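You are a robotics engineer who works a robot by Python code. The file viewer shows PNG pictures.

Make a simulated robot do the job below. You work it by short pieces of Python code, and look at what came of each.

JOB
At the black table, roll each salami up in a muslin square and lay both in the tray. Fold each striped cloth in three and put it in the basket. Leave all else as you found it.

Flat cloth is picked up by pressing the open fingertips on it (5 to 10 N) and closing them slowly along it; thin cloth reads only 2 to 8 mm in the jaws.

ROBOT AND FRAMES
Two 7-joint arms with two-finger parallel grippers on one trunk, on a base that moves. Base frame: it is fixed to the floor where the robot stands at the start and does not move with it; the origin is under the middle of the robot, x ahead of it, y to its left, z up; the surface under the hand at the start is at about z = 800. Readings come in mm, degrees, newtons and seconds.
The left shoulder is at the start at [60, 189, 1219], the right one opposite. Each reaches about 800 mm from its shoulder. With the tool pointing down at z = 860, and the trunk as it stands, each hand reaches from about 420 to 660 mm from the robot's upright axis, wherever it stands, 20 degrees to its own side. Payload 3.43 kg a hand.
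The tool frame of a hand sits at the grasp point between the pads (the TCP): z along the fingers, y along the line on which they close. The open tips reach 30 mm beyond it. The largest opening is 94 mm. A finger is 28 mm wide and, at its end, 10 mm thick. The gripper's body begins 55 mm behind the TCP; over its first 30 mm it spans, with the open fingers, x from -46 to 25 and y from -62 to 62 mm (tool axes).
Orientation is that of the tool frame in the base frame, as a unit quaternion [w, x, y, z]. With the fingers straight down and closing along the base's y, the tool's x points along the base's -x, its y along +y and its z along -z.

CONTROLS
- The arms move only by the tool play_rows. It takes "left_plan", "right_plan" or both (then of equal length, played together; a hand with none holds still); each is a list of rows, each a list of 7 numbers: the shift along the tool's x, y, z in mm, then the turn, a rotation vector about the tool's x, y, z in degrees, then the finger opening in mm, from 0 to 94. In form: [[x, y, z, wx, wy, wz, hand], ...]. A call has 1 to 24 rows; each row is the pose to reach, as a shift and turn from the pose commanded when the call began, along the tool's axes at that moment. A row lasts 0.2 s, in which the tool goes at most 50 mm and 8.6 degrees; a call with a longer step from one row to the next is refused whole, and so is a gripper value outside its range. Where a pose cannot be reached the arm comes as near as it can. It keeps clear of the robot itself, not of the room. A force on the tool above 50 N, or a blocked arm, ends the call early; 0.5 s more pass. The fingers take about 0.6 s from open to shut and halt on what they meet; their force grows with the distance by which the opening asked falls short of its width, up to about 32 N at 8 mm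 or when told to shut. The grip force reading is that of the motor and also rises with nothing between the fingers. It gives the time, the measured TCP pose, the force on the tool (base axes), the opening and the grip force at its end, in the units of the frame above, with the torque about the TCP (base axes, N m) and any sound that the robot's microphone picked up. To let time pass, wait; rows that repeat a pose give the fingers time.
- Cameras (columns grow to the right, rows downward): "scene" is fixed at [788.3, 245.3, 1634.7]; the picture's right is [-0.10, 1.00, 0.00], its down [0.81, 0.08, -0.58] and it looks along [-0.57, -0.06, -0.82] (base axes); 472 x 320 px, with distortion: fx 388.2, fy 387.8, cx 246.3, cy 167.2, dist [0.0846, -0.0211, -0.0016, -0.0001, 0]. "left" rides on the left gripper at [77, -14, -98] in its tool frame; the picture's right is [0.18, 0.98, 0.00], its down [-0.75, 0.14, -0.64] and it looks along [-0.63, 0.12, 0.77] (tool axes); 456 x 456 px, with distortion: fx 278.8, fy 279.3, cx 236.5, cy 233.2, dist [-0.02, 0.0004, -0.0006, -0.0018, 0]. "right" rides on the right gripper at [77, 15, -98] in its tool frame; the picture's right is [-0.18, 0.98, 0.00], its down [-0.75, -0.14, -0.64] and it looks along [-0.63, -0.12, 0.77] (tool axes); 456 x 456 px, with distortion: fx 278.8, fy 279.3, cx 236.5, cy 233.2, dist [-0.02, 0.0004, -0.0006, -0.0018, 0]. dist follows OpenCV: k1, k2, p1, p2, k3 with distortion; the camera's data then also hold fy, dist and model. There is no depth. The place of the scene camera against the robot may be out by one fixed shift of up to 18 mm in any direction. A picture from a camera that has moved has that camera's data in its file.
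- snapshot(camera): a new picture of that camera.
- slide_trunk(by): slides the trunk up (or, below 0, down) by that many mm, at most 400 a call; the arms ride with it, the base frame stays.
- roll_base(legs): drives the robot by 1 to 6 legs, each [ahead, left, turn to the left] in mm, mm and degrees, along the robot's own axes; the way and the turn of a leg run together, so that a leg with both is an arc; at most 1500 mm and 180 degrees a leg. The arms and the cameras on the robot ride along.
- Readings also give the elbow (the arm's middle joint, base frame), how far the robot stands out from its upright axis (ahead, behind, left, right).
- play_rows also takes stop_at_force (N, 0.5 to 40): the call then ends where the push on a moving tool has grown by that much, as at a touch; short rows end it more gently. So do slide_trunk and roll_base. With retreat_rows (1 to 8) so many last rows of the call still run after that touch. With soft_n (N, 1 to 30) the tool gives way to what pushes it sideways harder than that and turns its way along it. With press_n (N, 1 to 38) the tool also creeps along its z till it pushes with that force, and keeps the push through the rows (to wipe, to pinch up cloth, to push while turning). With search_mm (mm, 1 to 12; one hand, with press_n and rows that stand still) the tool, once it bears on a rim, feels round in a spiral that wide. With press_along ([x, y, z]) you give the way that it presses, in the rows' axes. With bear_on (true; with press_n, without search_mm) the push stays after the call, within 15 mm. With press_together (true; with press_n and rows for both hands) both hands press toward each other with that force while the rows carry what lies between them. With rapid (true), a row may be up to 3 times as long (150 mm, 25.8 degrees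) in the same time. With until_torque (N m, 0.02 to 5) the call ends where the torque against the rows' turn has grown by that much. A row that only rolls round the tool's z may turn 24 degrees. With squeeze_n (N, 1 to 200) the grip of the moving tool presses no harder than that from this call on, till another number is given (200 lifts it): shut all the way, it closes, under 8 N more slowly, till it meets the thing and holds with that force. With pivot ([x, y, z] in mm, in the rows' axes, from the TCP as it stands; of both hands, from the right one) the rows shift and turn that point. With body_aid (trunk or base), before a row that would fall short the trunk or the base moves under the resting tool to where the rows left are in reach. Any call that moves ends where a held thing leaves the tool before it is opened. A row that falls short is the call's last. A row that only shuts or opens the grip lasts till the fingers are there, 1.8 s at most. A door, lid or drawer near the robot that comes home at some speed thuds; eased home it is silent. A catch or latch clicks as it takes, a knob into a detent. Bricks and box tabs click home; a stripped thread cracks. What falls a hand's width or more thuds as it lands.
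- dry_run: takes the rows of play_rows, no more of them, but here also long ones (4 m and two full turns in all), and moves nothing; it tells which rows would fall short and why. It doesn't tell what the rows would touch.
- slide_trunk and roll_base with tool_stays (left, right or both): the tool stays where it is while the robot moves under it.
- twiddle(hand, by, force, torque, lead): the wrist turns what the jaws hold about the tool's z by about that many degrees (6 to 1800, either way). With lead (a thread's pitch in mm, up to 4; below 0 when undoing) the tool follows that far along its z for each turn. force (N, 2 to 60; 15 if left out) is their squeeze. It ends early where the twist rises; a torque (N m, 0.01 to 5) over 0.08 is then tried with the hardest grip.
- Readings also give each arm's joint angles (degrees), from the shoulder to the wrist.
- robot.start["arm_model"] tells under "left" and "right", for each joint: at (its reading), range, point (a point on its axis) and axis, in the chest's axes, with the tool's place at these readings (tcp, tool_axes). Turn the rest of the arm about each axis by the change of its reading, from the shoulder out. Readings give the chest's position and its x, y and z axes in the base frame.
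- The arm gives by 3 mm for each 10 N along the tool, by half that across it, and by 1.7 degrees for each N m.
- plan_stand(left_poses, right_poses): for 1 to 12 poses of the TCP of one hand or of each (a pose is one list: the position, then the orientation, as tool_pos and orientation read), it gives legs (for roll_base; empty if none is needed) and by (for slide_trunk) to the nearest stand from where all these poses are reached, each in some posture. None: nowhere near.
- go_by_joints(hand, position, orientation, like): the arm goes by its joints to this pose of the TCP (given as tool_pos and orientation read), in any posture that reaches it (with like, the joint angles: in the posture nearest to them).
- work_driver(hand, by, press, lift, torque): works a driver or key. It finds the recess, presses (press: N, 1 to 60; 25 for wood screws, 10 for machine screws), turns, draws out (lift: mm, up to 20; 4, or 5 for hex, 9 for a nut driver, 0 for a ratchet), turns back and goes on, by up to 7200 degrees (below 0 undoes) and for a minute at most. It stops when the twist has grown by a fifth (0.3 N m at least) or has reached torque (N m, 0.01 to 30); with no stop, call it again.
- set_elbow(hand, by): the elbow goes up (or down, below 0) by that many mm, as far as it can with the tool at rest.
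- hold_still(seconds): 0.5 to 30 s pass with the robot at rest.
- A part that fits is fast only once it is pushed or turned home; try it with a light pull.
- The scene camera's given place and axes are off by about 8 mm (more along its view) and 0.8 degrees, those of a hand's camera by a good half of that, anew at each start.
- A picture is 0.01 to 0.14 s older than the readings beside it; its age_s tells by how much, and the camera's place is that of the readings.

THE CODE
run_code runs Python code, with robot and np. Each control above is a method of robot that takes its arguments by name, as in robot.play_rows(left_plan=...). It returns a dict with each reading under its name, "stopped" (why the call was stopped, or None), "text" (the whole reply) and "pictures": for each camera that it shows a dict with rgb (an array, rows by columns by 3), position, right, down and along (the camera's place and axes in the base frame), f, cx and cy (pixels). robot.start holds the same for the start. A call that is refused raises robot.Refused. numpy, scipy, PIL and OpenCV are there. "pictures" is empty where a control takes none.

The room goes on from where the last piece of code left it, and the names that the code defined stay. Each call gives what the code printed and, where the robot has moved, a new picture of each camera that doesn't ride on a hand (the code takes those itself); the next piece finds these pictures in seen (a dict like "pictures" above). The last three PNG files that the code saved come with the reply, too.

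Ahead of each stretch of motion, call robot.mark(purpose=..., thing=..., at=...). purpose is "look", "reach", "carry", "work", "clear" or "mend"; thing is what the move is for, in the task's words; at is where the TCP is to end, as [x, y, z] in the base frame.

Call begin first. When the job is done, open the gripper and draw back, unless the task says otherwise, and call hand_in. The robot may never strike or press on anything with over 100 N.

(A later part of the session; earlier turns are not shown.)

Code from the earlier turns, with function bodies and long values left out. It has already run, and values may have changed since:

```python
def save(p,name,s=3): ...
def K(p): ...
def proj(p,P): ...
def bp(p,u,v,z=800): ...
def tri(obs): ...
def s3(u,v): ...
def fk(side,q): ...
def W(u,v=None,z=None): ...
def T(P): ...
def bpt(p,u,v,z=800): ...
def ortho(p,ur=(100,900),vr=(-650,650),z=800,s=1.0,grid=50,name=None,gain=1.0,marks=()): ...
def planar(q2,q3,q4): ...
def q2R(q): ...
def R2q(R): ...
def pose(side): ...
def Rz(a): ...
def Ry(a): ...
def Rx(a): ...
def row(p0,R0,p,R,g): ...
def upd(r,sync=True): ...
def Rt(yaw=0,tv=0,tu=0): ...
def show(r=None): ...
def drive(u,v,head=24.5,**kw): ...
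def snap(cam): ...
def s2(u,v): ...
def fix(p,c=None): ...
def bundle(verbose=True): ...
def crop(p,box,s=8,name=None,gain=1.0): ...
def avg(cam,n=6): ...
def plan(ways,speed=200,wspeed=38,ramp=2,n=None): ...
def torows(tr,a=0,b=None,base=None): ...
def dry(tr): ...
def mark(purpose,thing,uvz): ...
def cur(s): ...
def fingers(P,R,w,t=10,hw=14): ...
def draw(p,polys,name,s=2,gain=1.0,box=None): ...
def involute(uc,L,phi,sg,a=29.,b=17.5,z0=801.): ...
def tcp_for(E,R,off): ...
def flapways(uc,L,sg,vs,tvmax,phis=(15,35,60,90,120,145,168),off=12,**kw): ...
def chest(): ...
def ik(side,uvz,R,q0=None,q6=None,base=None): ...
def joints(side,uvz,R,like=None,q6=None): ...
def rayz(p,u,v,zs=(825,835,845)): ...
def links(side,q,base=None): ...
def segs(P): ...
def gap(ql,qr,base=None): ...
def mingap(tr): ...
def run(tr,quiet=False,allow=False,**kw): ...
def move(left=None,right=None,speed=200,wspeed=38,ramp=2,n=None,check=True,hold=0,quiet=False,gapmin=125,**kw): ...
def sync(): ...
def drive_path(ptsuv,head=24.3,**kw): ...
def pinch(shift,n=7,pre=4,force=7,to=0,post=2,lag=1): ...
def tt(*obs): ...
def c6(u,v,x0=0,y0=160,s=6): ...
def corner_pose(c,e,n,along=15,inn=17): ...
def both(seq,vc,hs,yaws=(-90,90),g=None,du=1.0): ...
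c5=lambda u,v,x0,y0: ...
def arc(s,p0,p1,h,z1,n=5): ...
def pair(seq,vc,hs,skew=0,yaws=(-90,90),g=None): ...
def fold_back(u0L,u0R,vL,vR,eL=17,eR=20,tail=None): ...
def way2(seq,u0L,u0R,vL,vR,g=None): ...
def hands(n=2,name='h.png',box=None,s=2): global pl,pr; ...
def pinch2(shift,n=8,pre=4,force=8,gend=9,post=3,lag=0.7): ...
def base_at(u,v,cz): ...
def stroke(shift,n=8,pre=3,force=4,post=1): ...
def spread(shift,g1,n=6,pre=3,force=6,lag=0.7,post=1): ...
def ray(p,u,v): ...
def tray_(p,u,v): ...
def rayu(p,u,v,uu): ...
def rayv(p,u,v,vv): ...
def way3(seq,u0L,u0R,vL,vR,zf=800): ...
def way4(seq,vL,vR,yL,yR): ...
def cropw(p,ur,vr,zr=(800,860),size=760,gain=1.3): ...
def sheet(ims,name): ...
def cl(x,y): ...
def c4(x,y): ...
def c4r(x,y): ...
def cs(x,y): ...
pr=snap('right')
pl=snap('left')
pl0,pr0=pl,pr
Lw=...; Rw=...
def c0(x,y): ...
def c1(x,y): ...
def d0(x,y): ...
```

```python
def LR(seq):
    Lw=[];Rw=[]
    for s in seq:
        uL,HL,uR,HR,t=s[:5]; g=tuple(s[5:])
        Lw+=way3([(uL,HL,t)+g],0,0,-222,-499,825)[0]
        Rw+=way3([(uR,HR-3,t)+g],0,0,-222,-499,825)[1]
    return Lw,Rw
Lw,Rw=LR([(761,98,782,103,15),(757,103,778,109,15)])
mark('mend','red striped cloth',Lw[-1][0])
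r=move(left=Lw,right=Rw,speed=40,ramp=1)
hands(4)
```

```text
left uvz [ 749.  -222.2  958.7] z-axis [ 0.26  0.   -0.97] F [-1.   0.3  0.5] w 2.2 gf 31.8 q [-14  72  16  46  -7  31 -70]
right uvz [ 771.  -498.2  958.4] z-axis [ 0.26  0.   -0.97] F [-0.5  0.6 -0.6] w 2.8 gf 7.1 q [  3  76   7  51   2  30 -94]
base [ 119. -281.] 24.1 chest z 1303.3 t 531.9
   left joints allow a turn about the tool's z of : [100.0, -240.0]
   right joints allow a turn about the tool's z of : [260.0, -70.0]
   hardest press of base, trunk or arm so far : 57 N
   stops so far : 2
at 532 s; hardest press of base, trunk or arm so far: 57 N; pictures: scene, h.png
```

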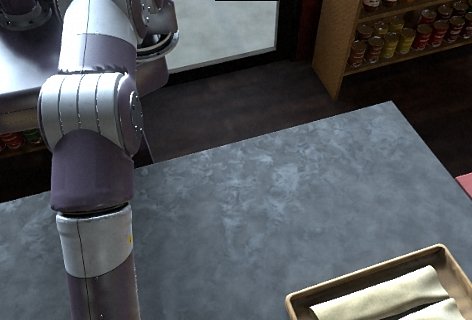

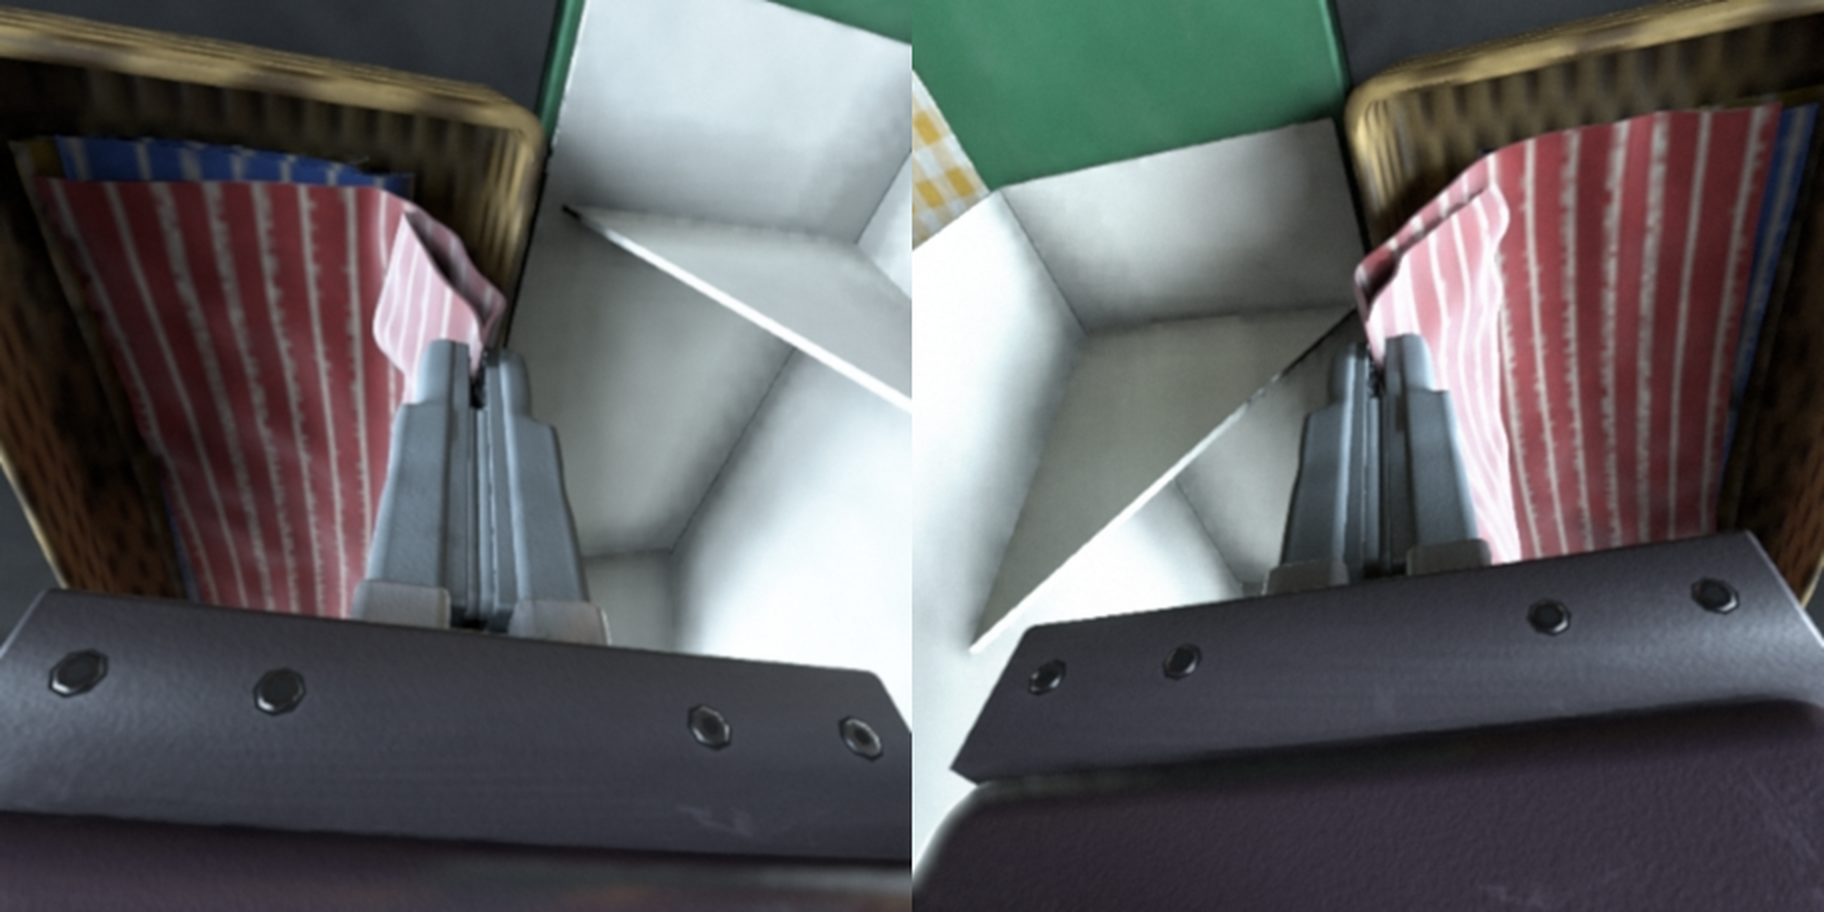

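```python
Lw,Rw=LR([(753,93,774,100,15),(742,85,763,92,15),(728,79,751,85,15),(710,68,736,71,15)])
mark('work','red striped cloth',Lw[-1][0])
r=move(left=Lw,right=Rw,speed=55,ramp=1)
hands(4)
A=crop(pl,(170,80,330,310),5,'a.png',1.3)
B=crop(pr,(160,70,320,300),5,'b.png',1.2)
```

```text
left uvz [ 702.3 -222.   924.1] z-axis [ 0.26  0.   -0.97] F [-0.9  0.3  0.3] w 2.2 gf 32.0 q [-16  66  25  55 -12  20 -64]
right uvz [ 728.6 -498.2  920.4] z-axis [ 0.26  0.   -0.97] F [-0.4  0.6 -0.4] w 2.8 gf 6.6 q [  4  72  14  60   4  18 -97]
base [ 119. -281.] 24.1 chest z 1303.3 t 533.8
   left joints allow a turn about the tool's z of : [110.0, -240.0]
   right joints allow a turn about the tool's z of : [270.0, -70.0]
   hardest press of base, trunk or arm so far : 57 N
   stops so far : 2
at 534 s; hardest press of base, trunk or arm so far: 57 N; pictures: scene, h.png, a.png, b.png
```

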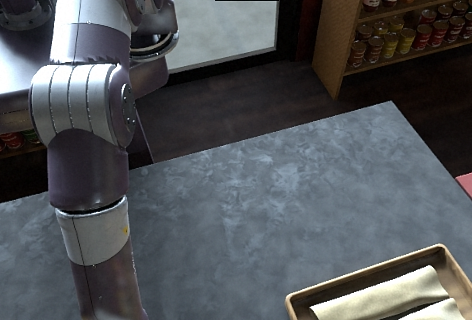

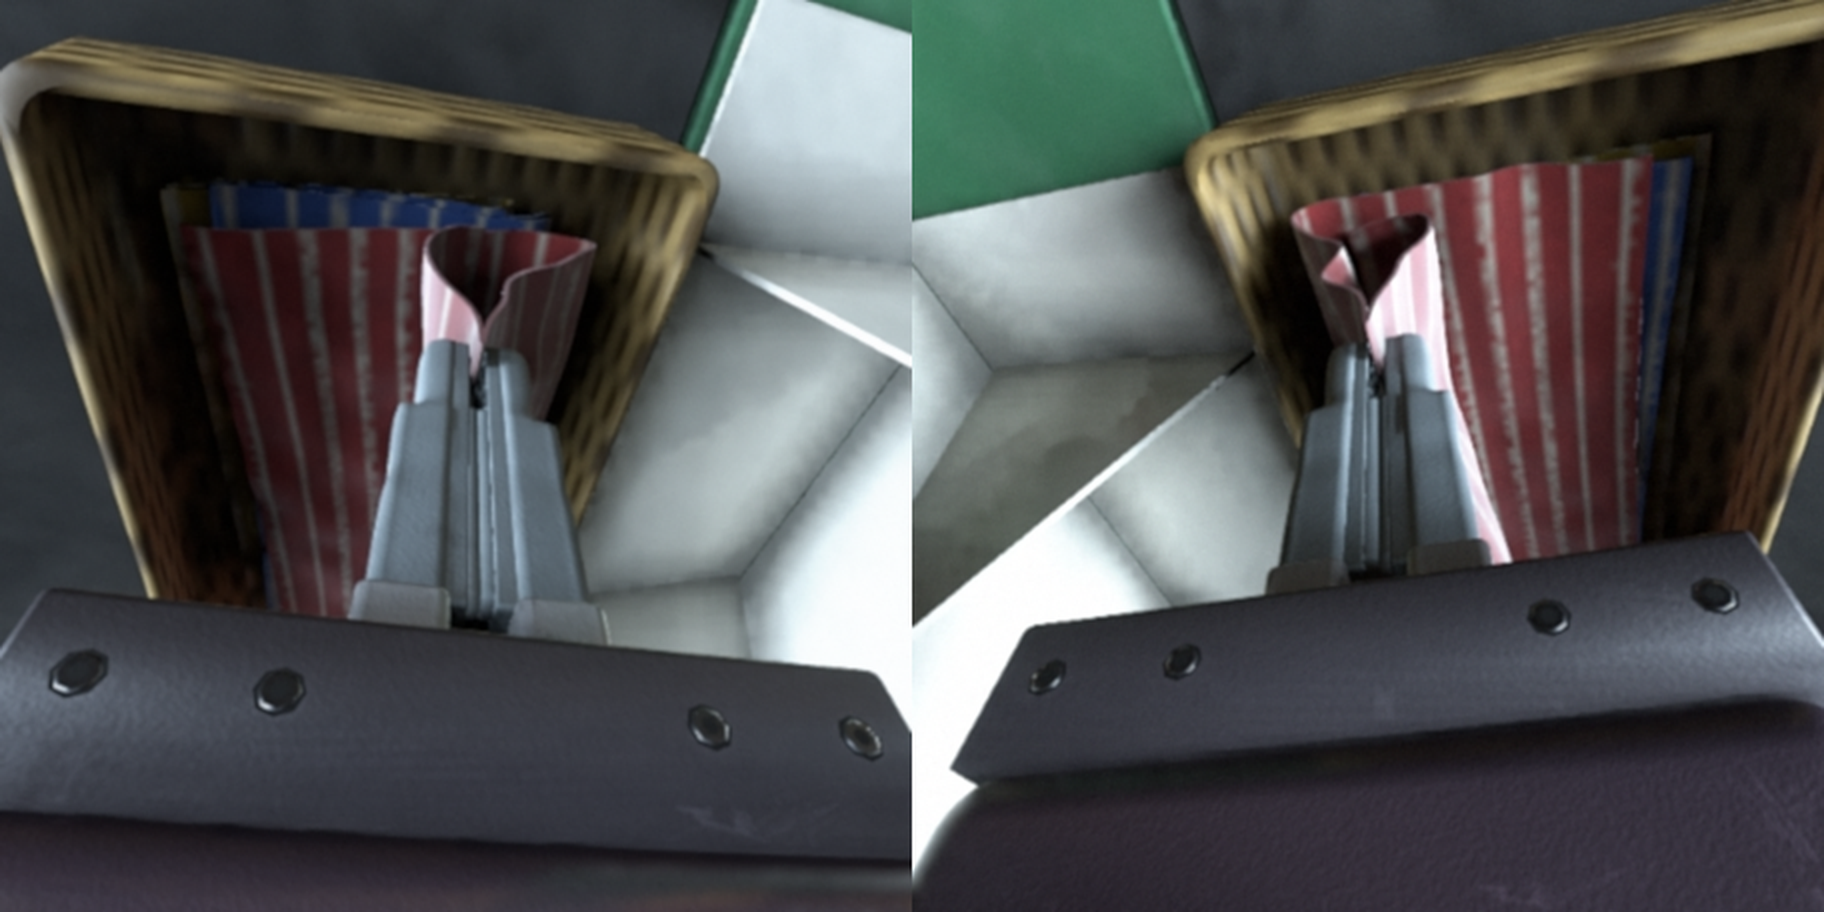

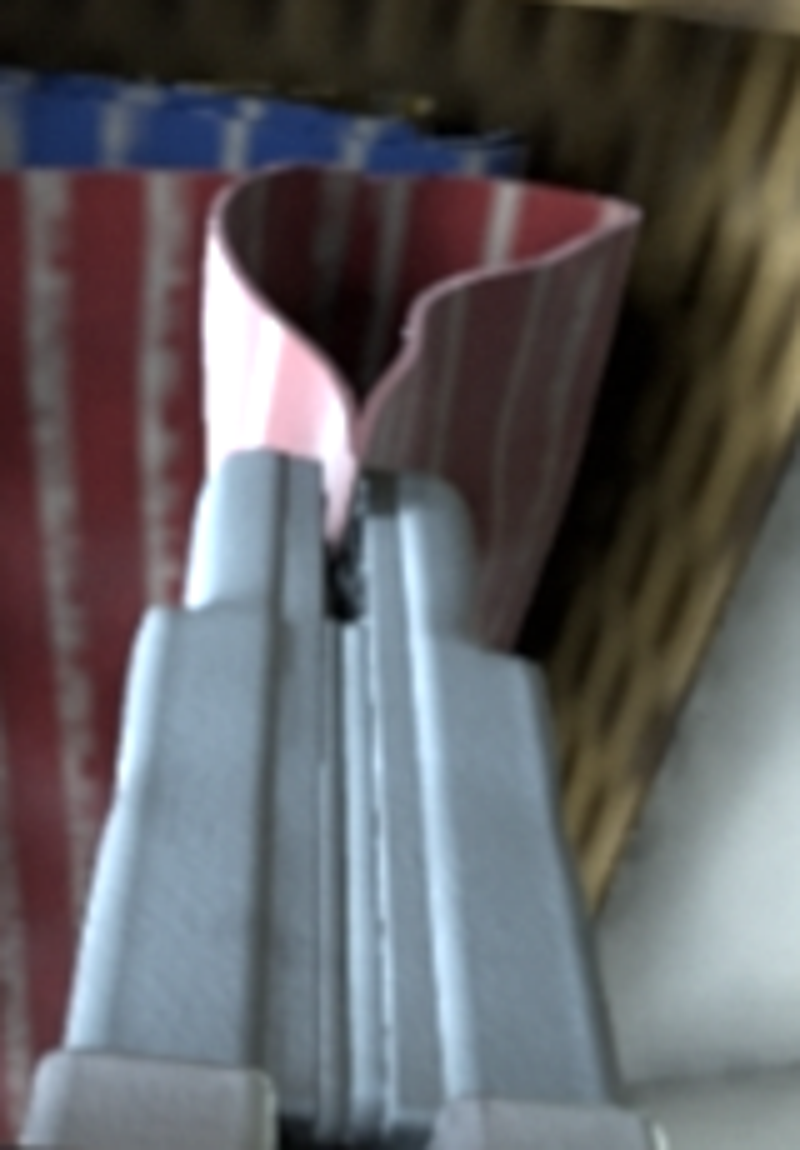

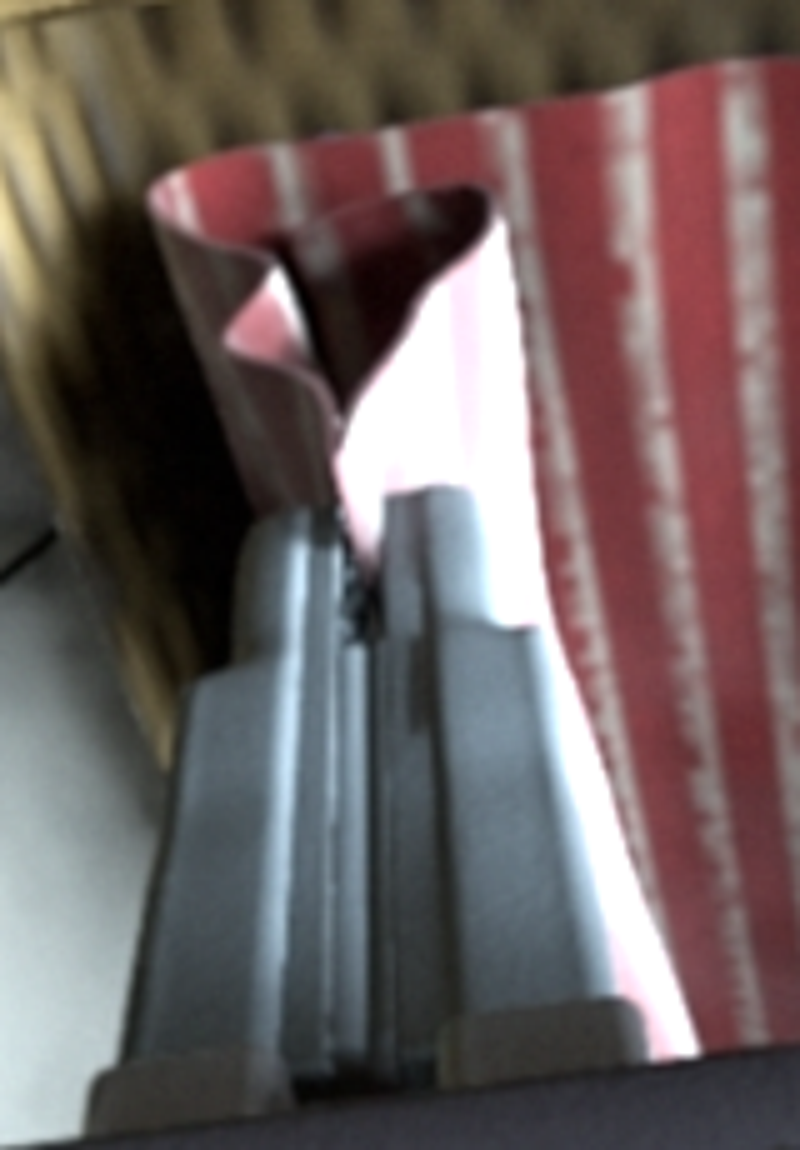

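```python
Lw,Rw=LR([(690,51,716,52,13),(670,31,696,32,11),(653,15,680,17,9),(648,11,675,13,8)])
mark('work','red striped cloth',Lw[-1][0])
r=move(left=Lw,right=Rw,speed=55,ramp=1)
hands(4)
A=crop(pl,(190,120,430,230),6,'a.png',2.2)
B=crop(pr,(60,110,300,220),6,'b.png',1.8)
```

```text
left uvz [ 644.  -222.6  867.7] z-axis [ 0.14  0.   -0.99] F [-0.3  0.3  0.4] w 2.2 gf 32.3 q [-17  70  27  57  -8  18 -66]
right uvz [ 671.2 -498.   862.7] z-axis [ 0.14 -0.   -0.99] F [-0.4  0.4 -0.5] w 2.8 gf 6.8 q [  4  76  17  61   2  17 -95]
base [ 119. -281.] 24.1 chest z 1303.3 t 536.2
   left joints allow a turn about the tool's z of : [100.0, -240.0]
   right joints allow a turn about the tool's z of : [260.0, -70.0]
   hardest press of base, trunk or arm so far : 57 N
   stops so far : 2
at 536 s; hardest press of base, trunk or arm so far: 57 N; pictures: scene, h.png, a.png, b.png
```

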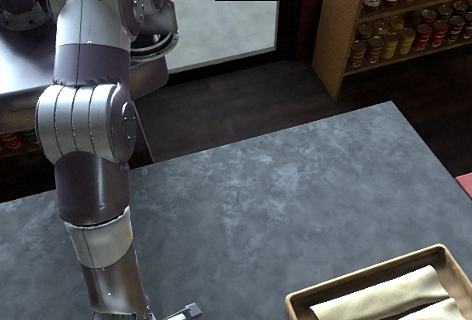

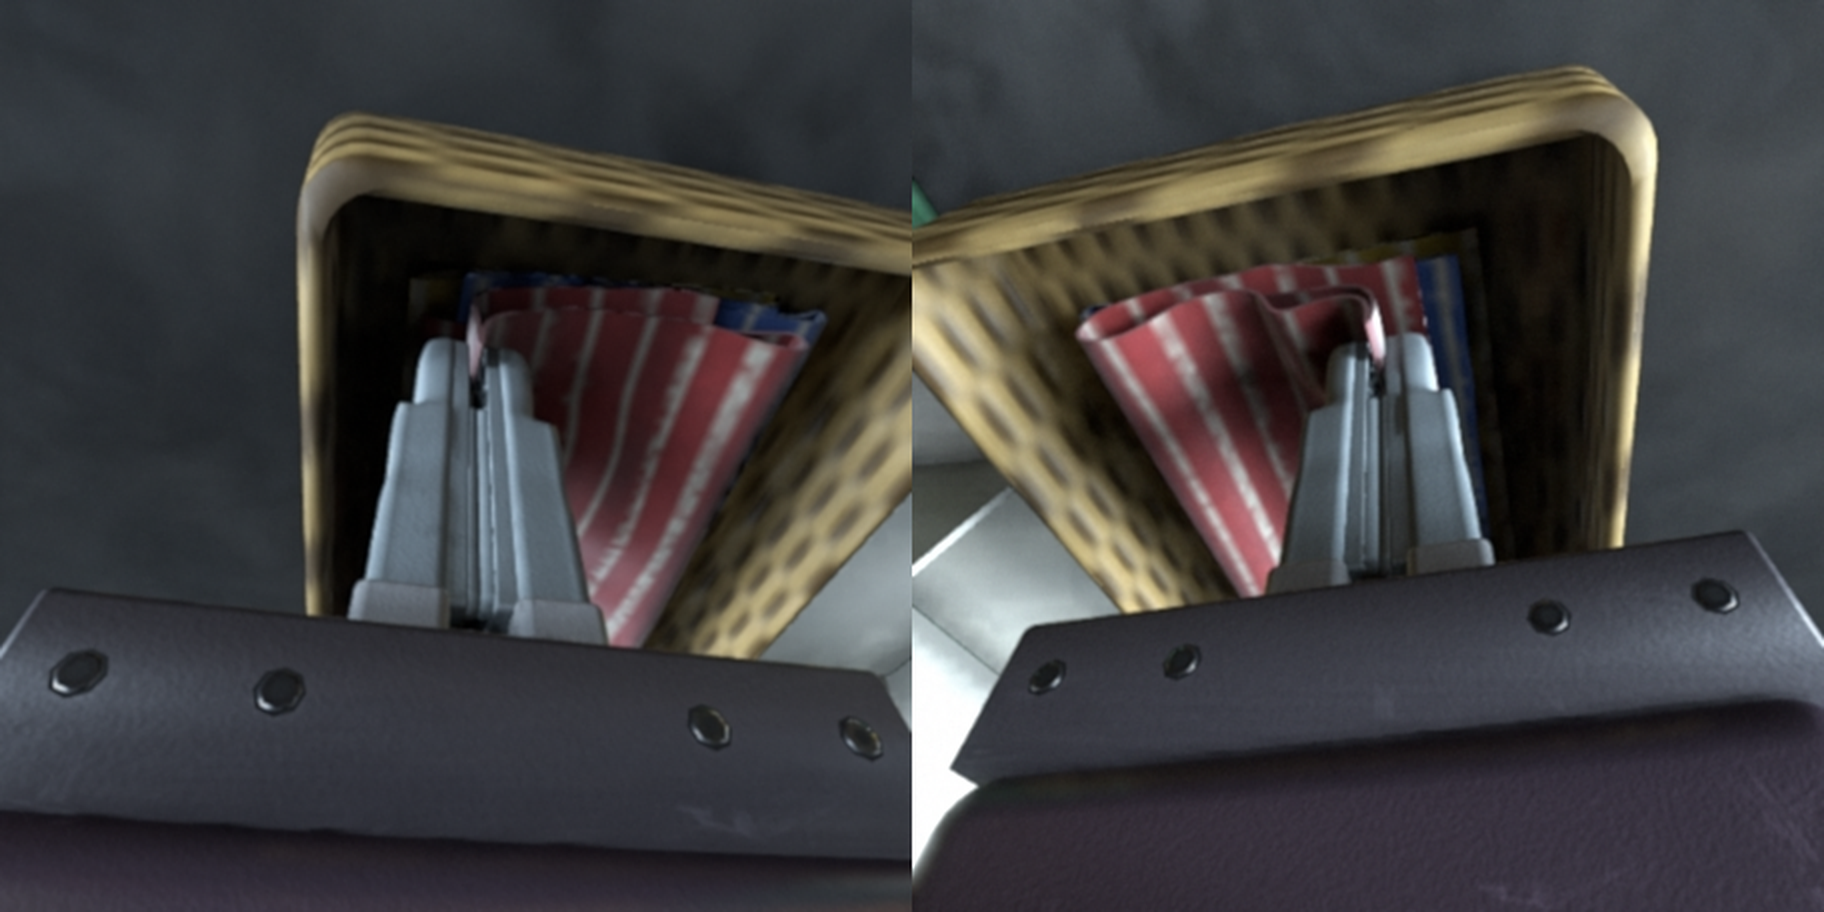

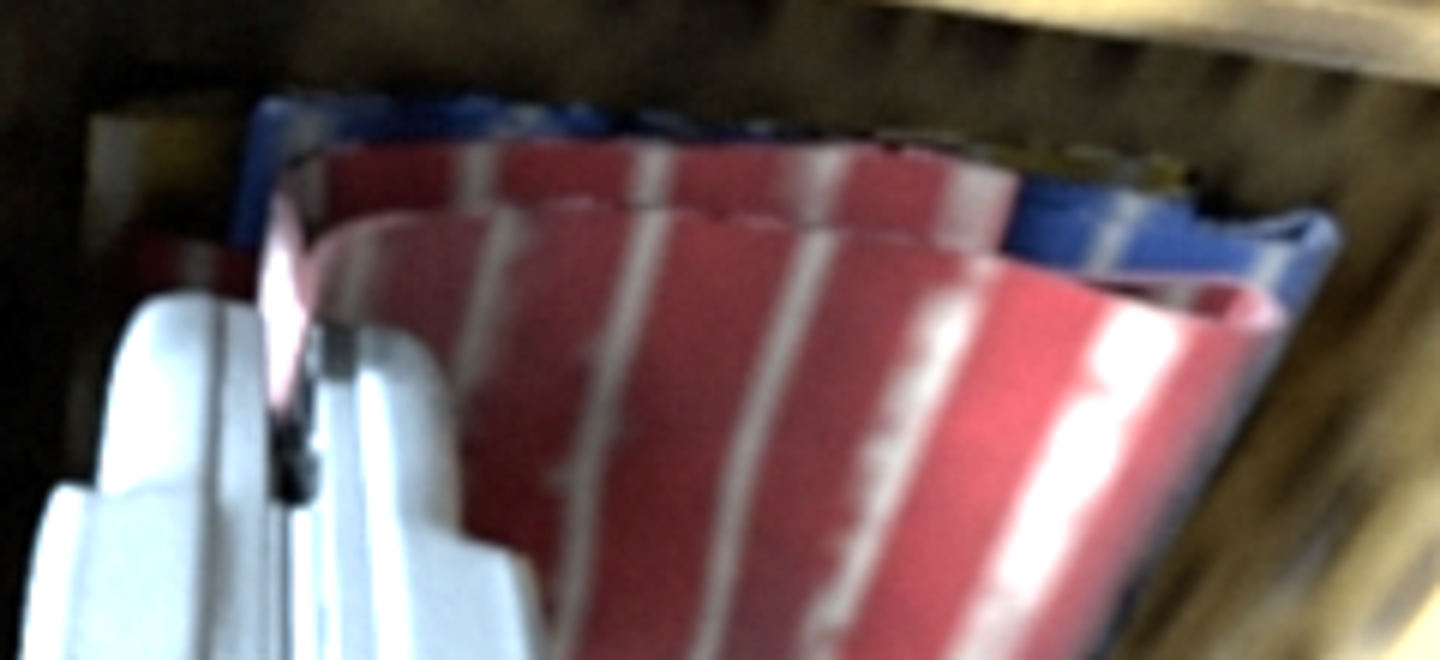

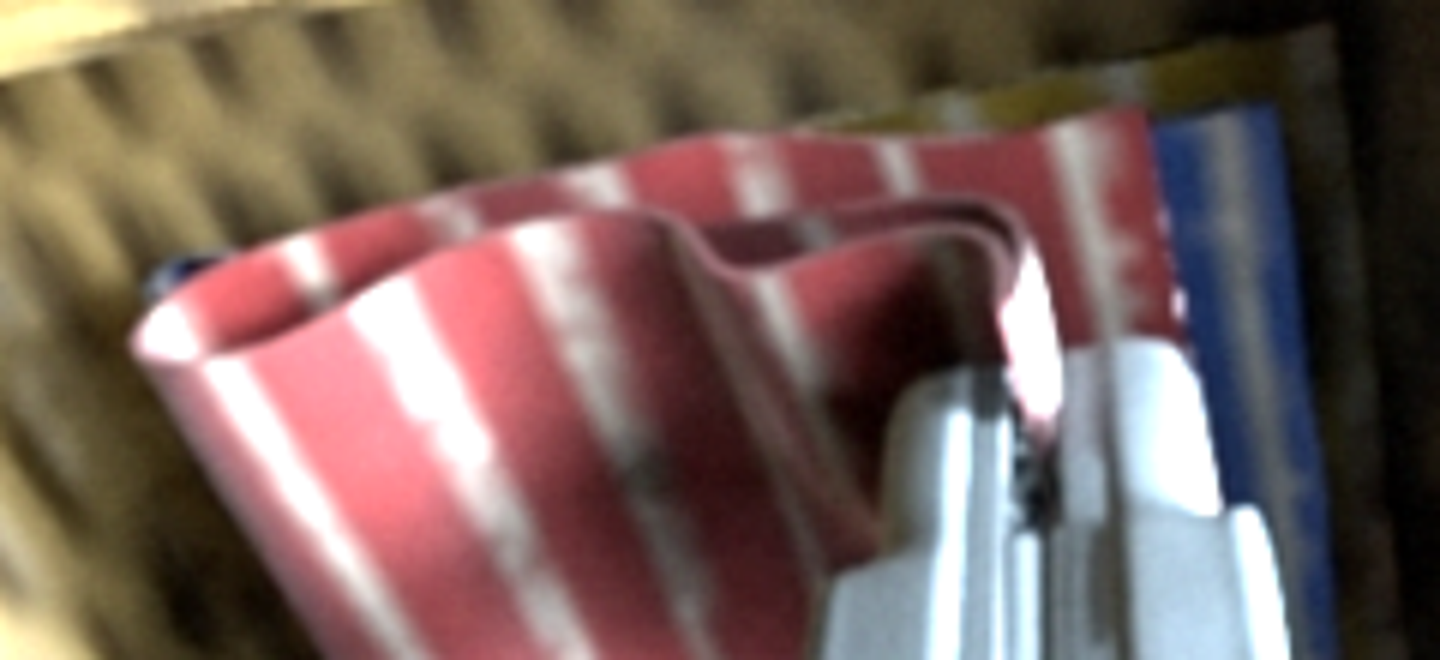

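```python
Lw,Rw=LR([(644,12,670,14,7,13)])
mark('clear','red striped cloth',Lw[-1][0])
r=move(left=Lw,right=Rw,speed=20,ramp=1,hold=1)
hands(3)
```

```text
left uvz [ 640.  -222.4  868.7] z-axis [ 0.12  0.   -0.99] F [-0.4  0.3  0.3] w 12.7 gf 0.0 q [-17  70  27  57  -6  19 -67]
right uvz [ 666.5 -498.3  864.5] z-axis [ 0.13  0.   -0.99] F [-0.6  0.6 -0.4] w 12.7 gf 0.1 q [  4  76  18  62   2  18 -96]
base [ 119. -281.] 24.1 chest z 1303.3 t 536.9
   left joints allow a turn about the tool's z of : [100.0, -240.0]
   right joints allow a turn about the tool's z of : [260.0, -70.0]
   hardest press of base, trunk or arm so far : 57 N
   stops so far : 2
at 537 s; hardest press of base, trunk or arm so far: 57 N; pictures: scene, h.png
```

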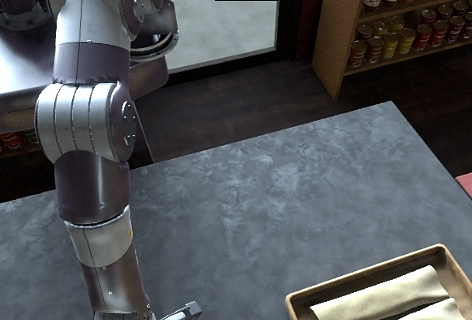

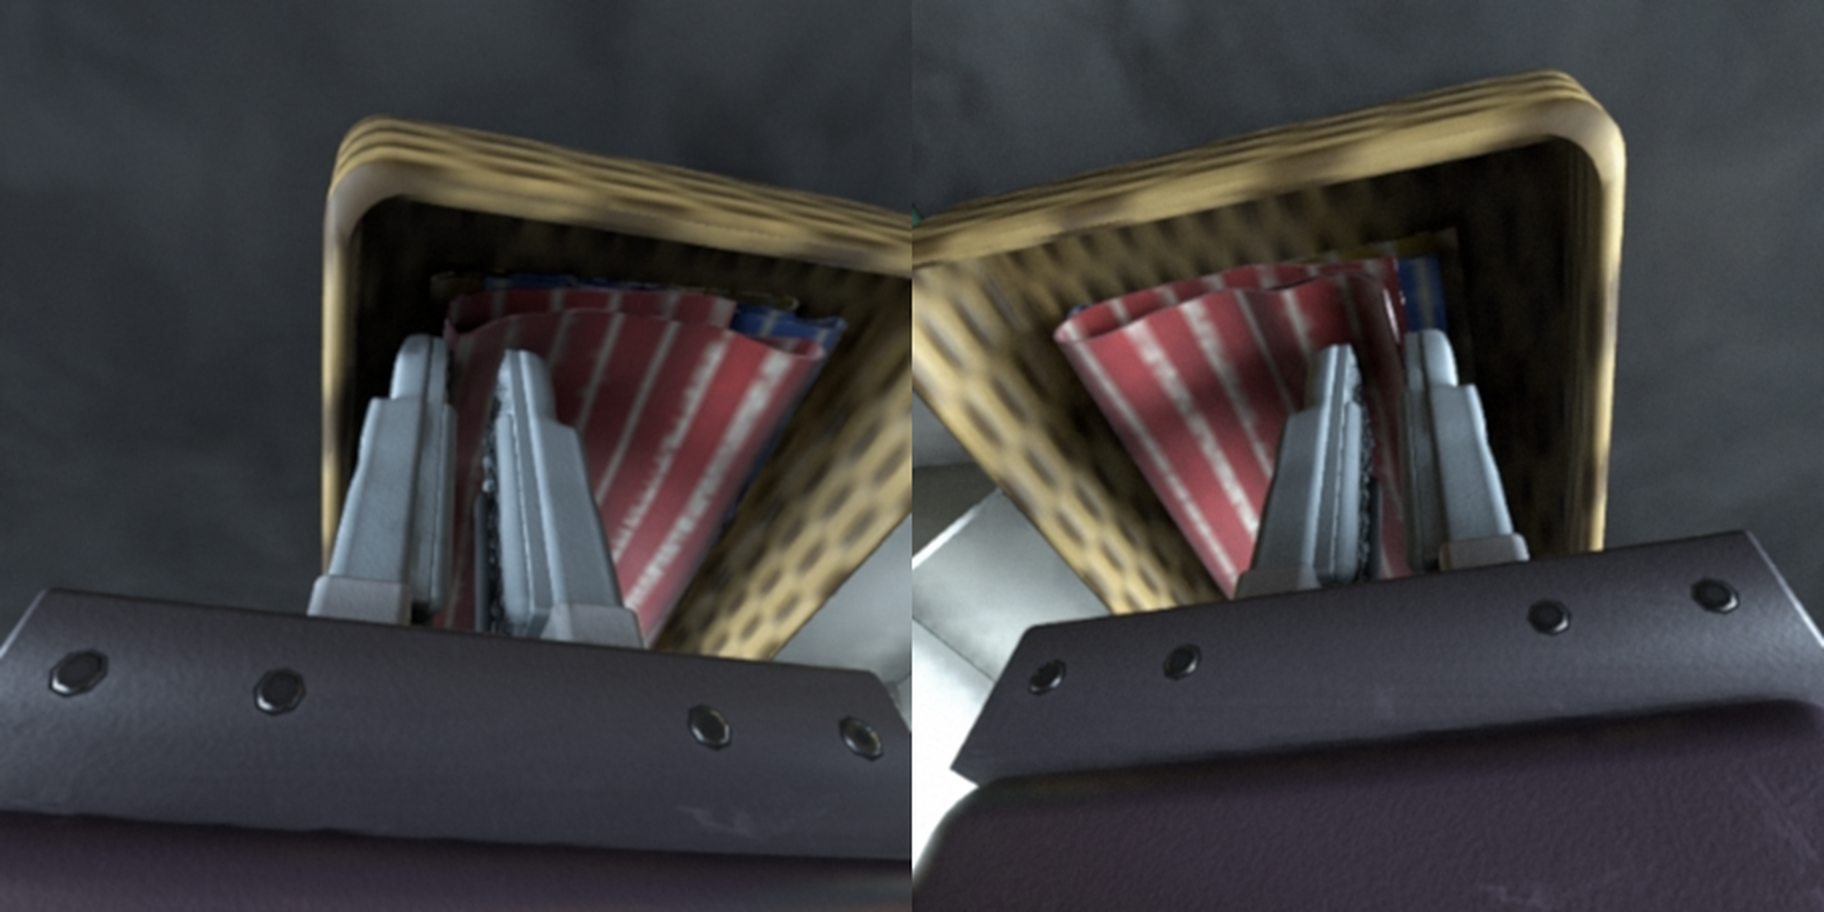

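```python
Lw,Rw=LR([(637,18,662,20,6,17),(635,31,660,33,5,18),(637,62,662,64,3,18)])
mark('clear','red striped cloth',(520,-150,990))
r=move(left=Lw,right=Rw,speed=45,ramp=1,quiet=True)
r=move(left=[((628,-215,960),Rt(-90,0),30),((520,-150,990),Rt(-90,0),42)],right=[((648,-490,956),Rt(90,0),30),((524,-425,986),Rt(90,0),42)],speed=140)
hands(4)
a=ortho(fix(pl),(580,830),(-600,-130),830,2.4,50,'a.png',gain=1.4)
b=ortho(fix(pr),(580,830),(-600,-130),824,2.4,50,'b.png',gain=1.3)
```

```text
left uvz [ 519.9 -149.5  990.3] z-axis [-0. -0. -1.] F [-0.2 -0.   0.2] w 42.5 gf 0.1 q [-10  32  40  95   1  13 -81]
right uvz [ 524.9 -423.7  986.8] z-axis [ 0. -0. -1.] F [-0.2  0.2 -0.6] w 42.5 gf 0.1 q [ -8  39  30 101  -2  10 -81]
base [ 119. -281.] 24.1 chest z 1303.4 t 541.1
   left joints allow a turn about the tool's z of : [90.0, -250.0]
   right joints allow a turn about the tool's z of : [250.0, -90.0]
   hardest press of base, trunk or arm so far : 57 N
   stops so far : 2
at 541 s; hardest press of base, trunk or arm so far: 57 N; pictures: scene, h.png, a.png, b.png
```

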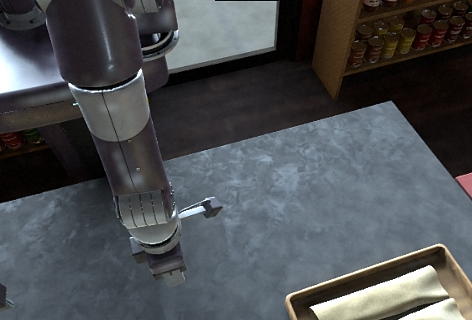

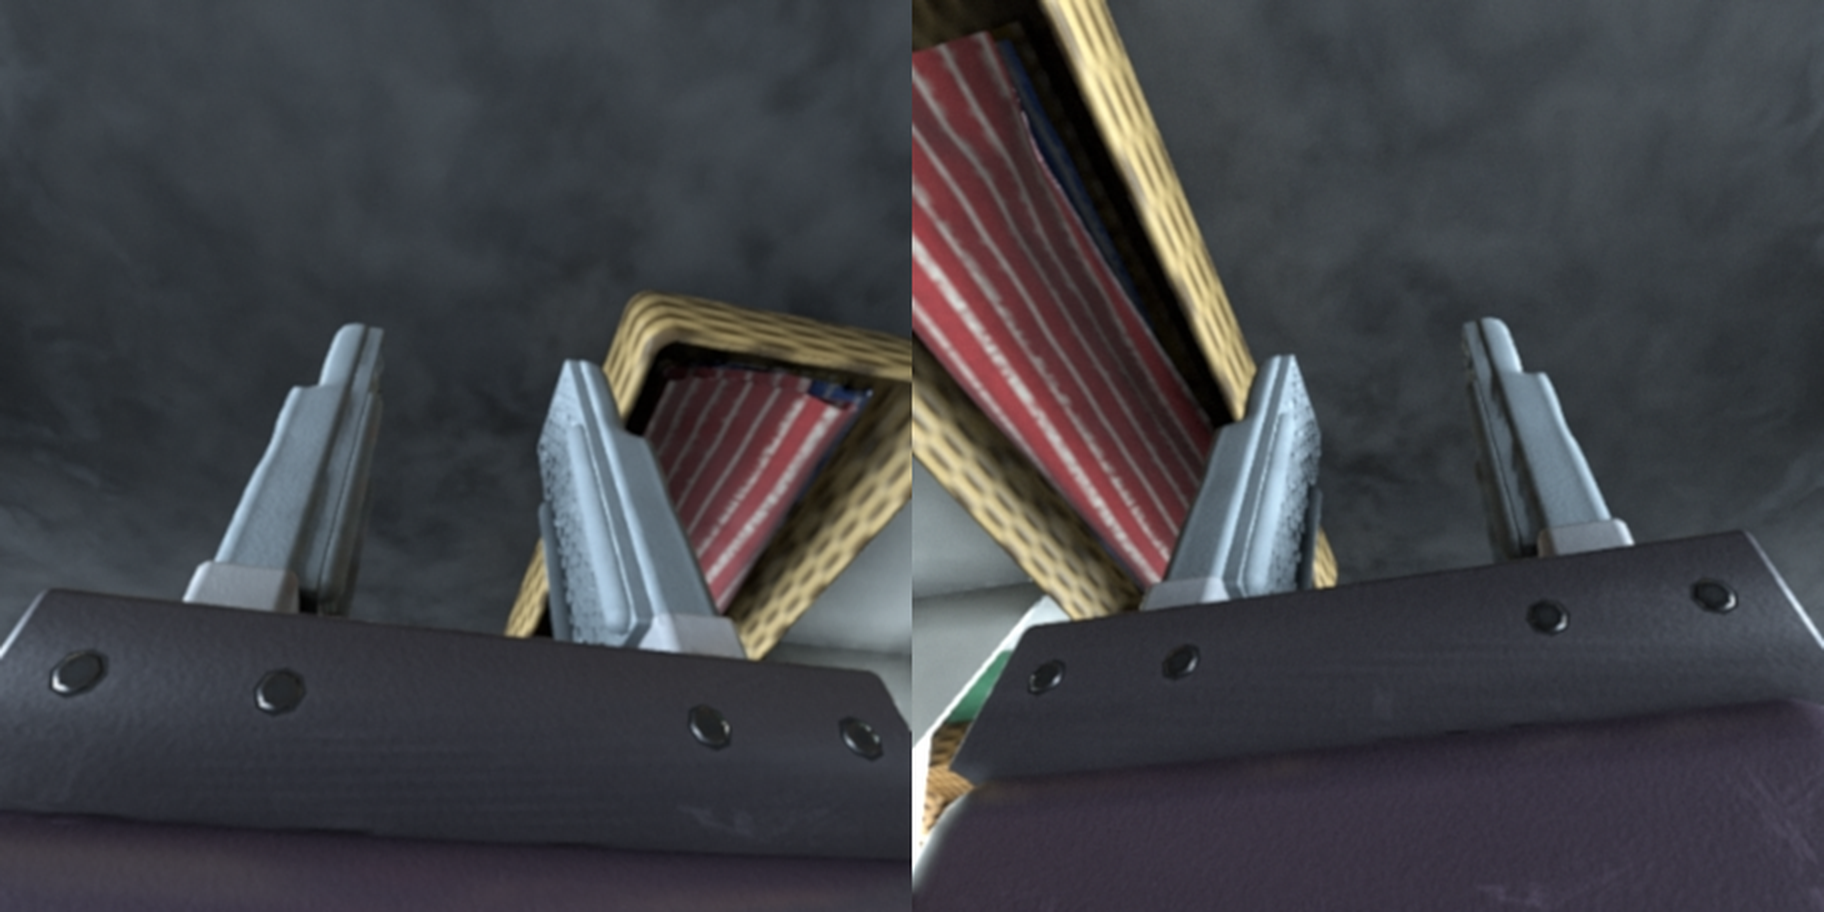

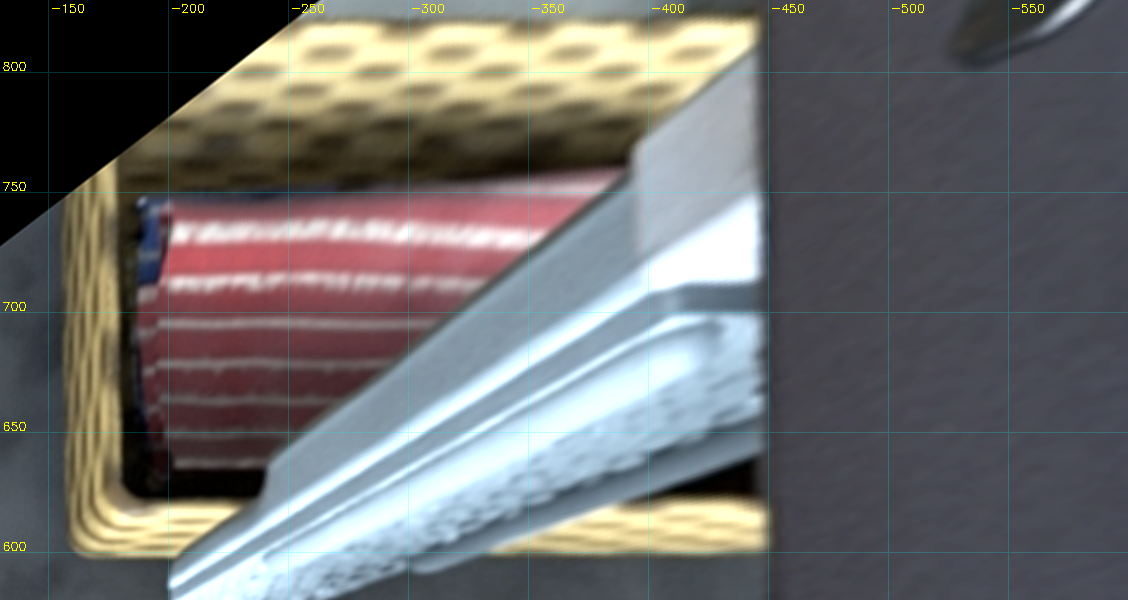

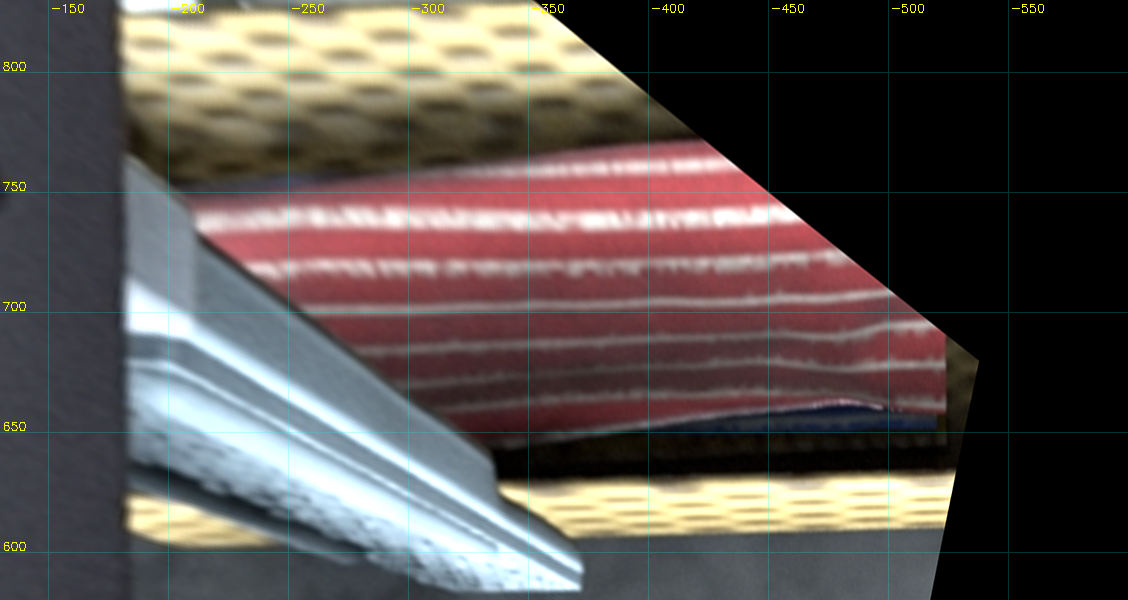

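```python
ps=avg('scene',4)
crop(ps,(250,210,472,320),6,'s.png',1.0)
crop(pl,(290,130,456,320),6,'a.png',1.6)
crop(pr,(0,0,190,310),4,'b.png',1.4)
```

```text
at 541 s; hardest press of base, trunk or arm so far: 57 N; pictures: s.png, a.png, b.png
```

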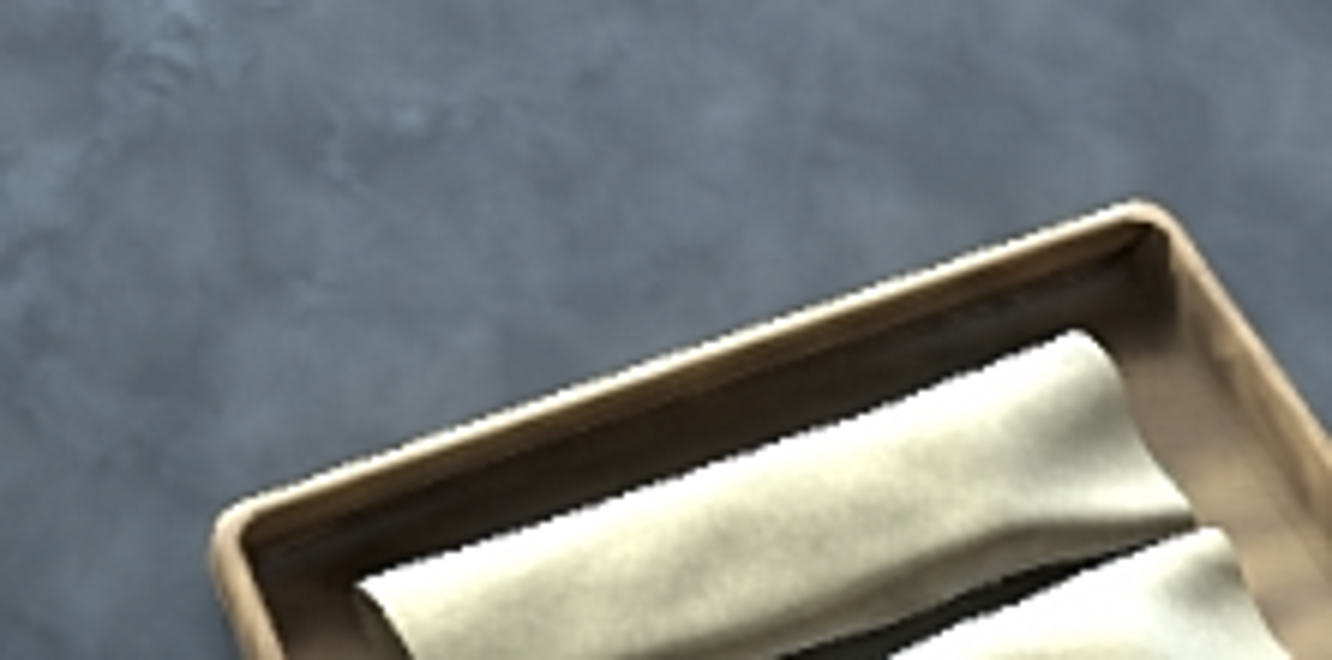

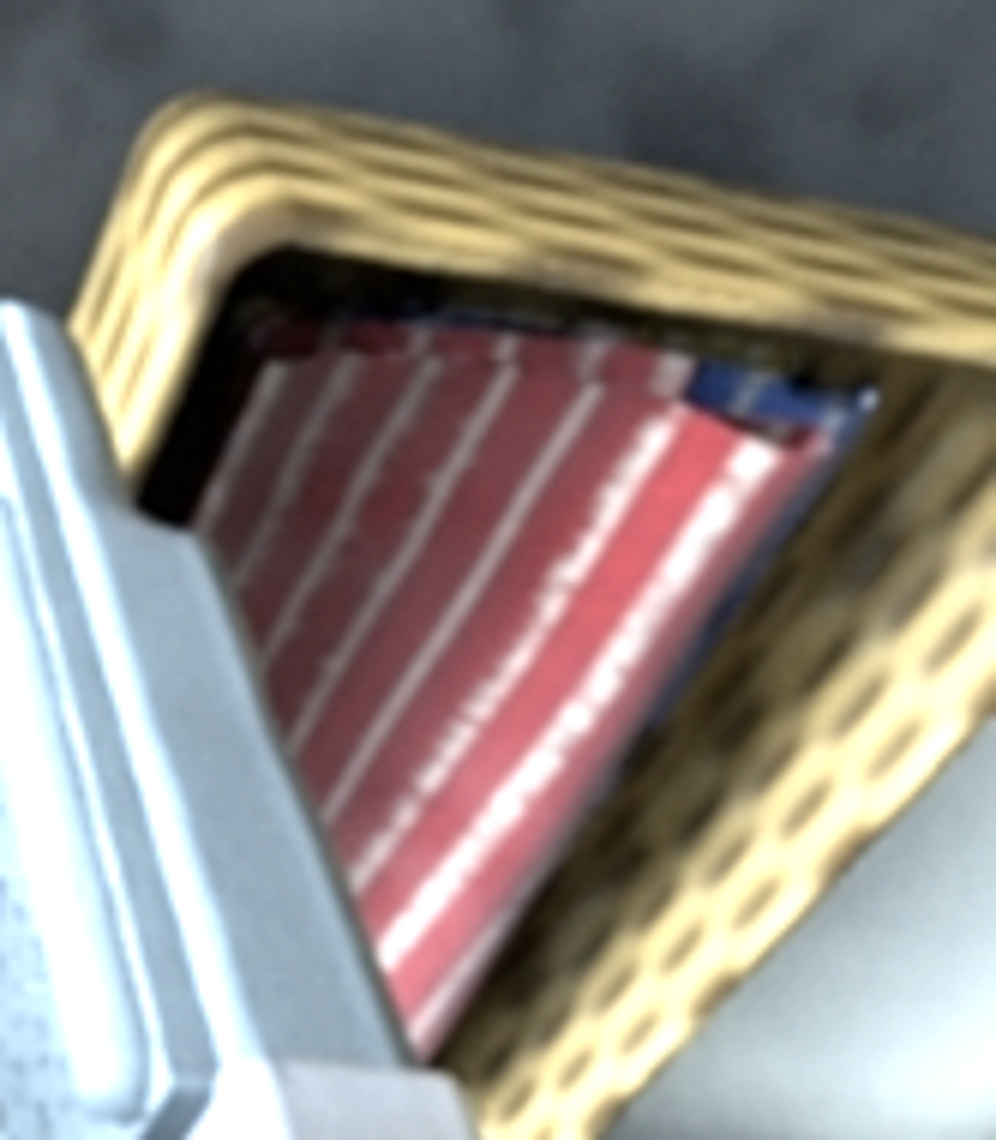

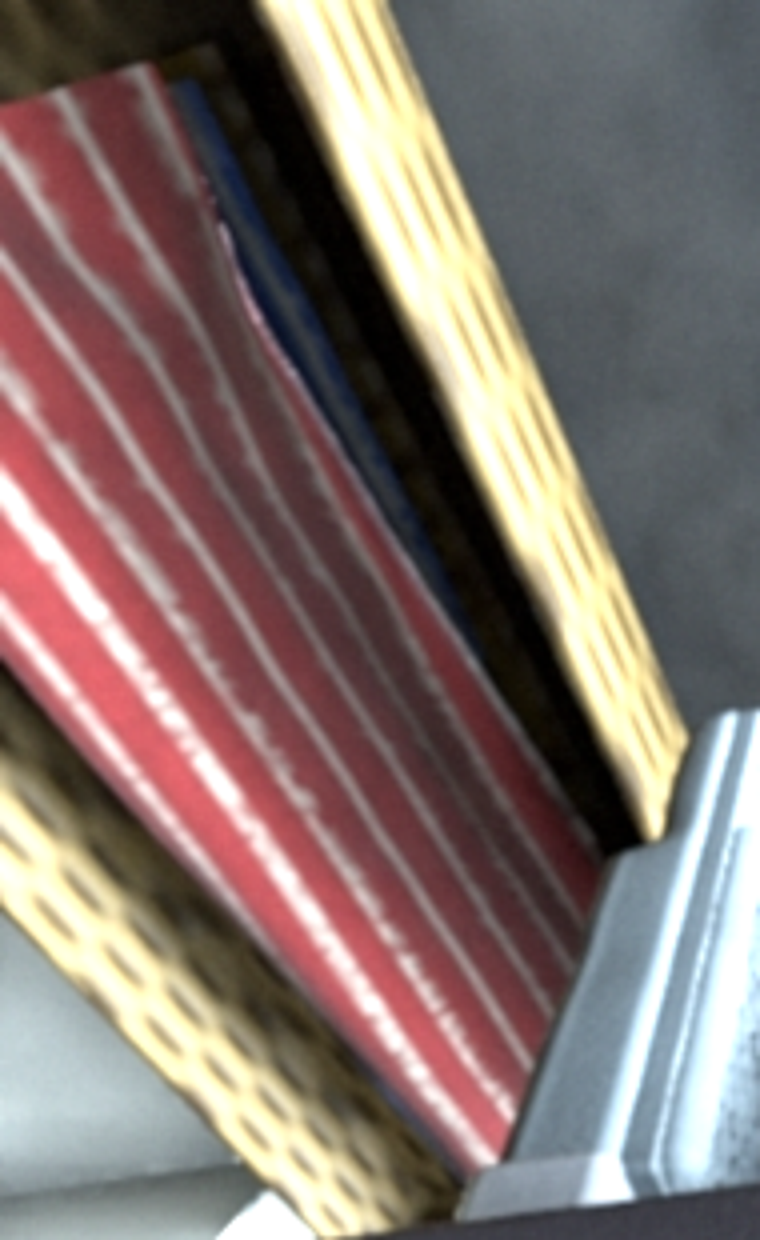

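Request:
hand_in()

```text
Handed in.
```

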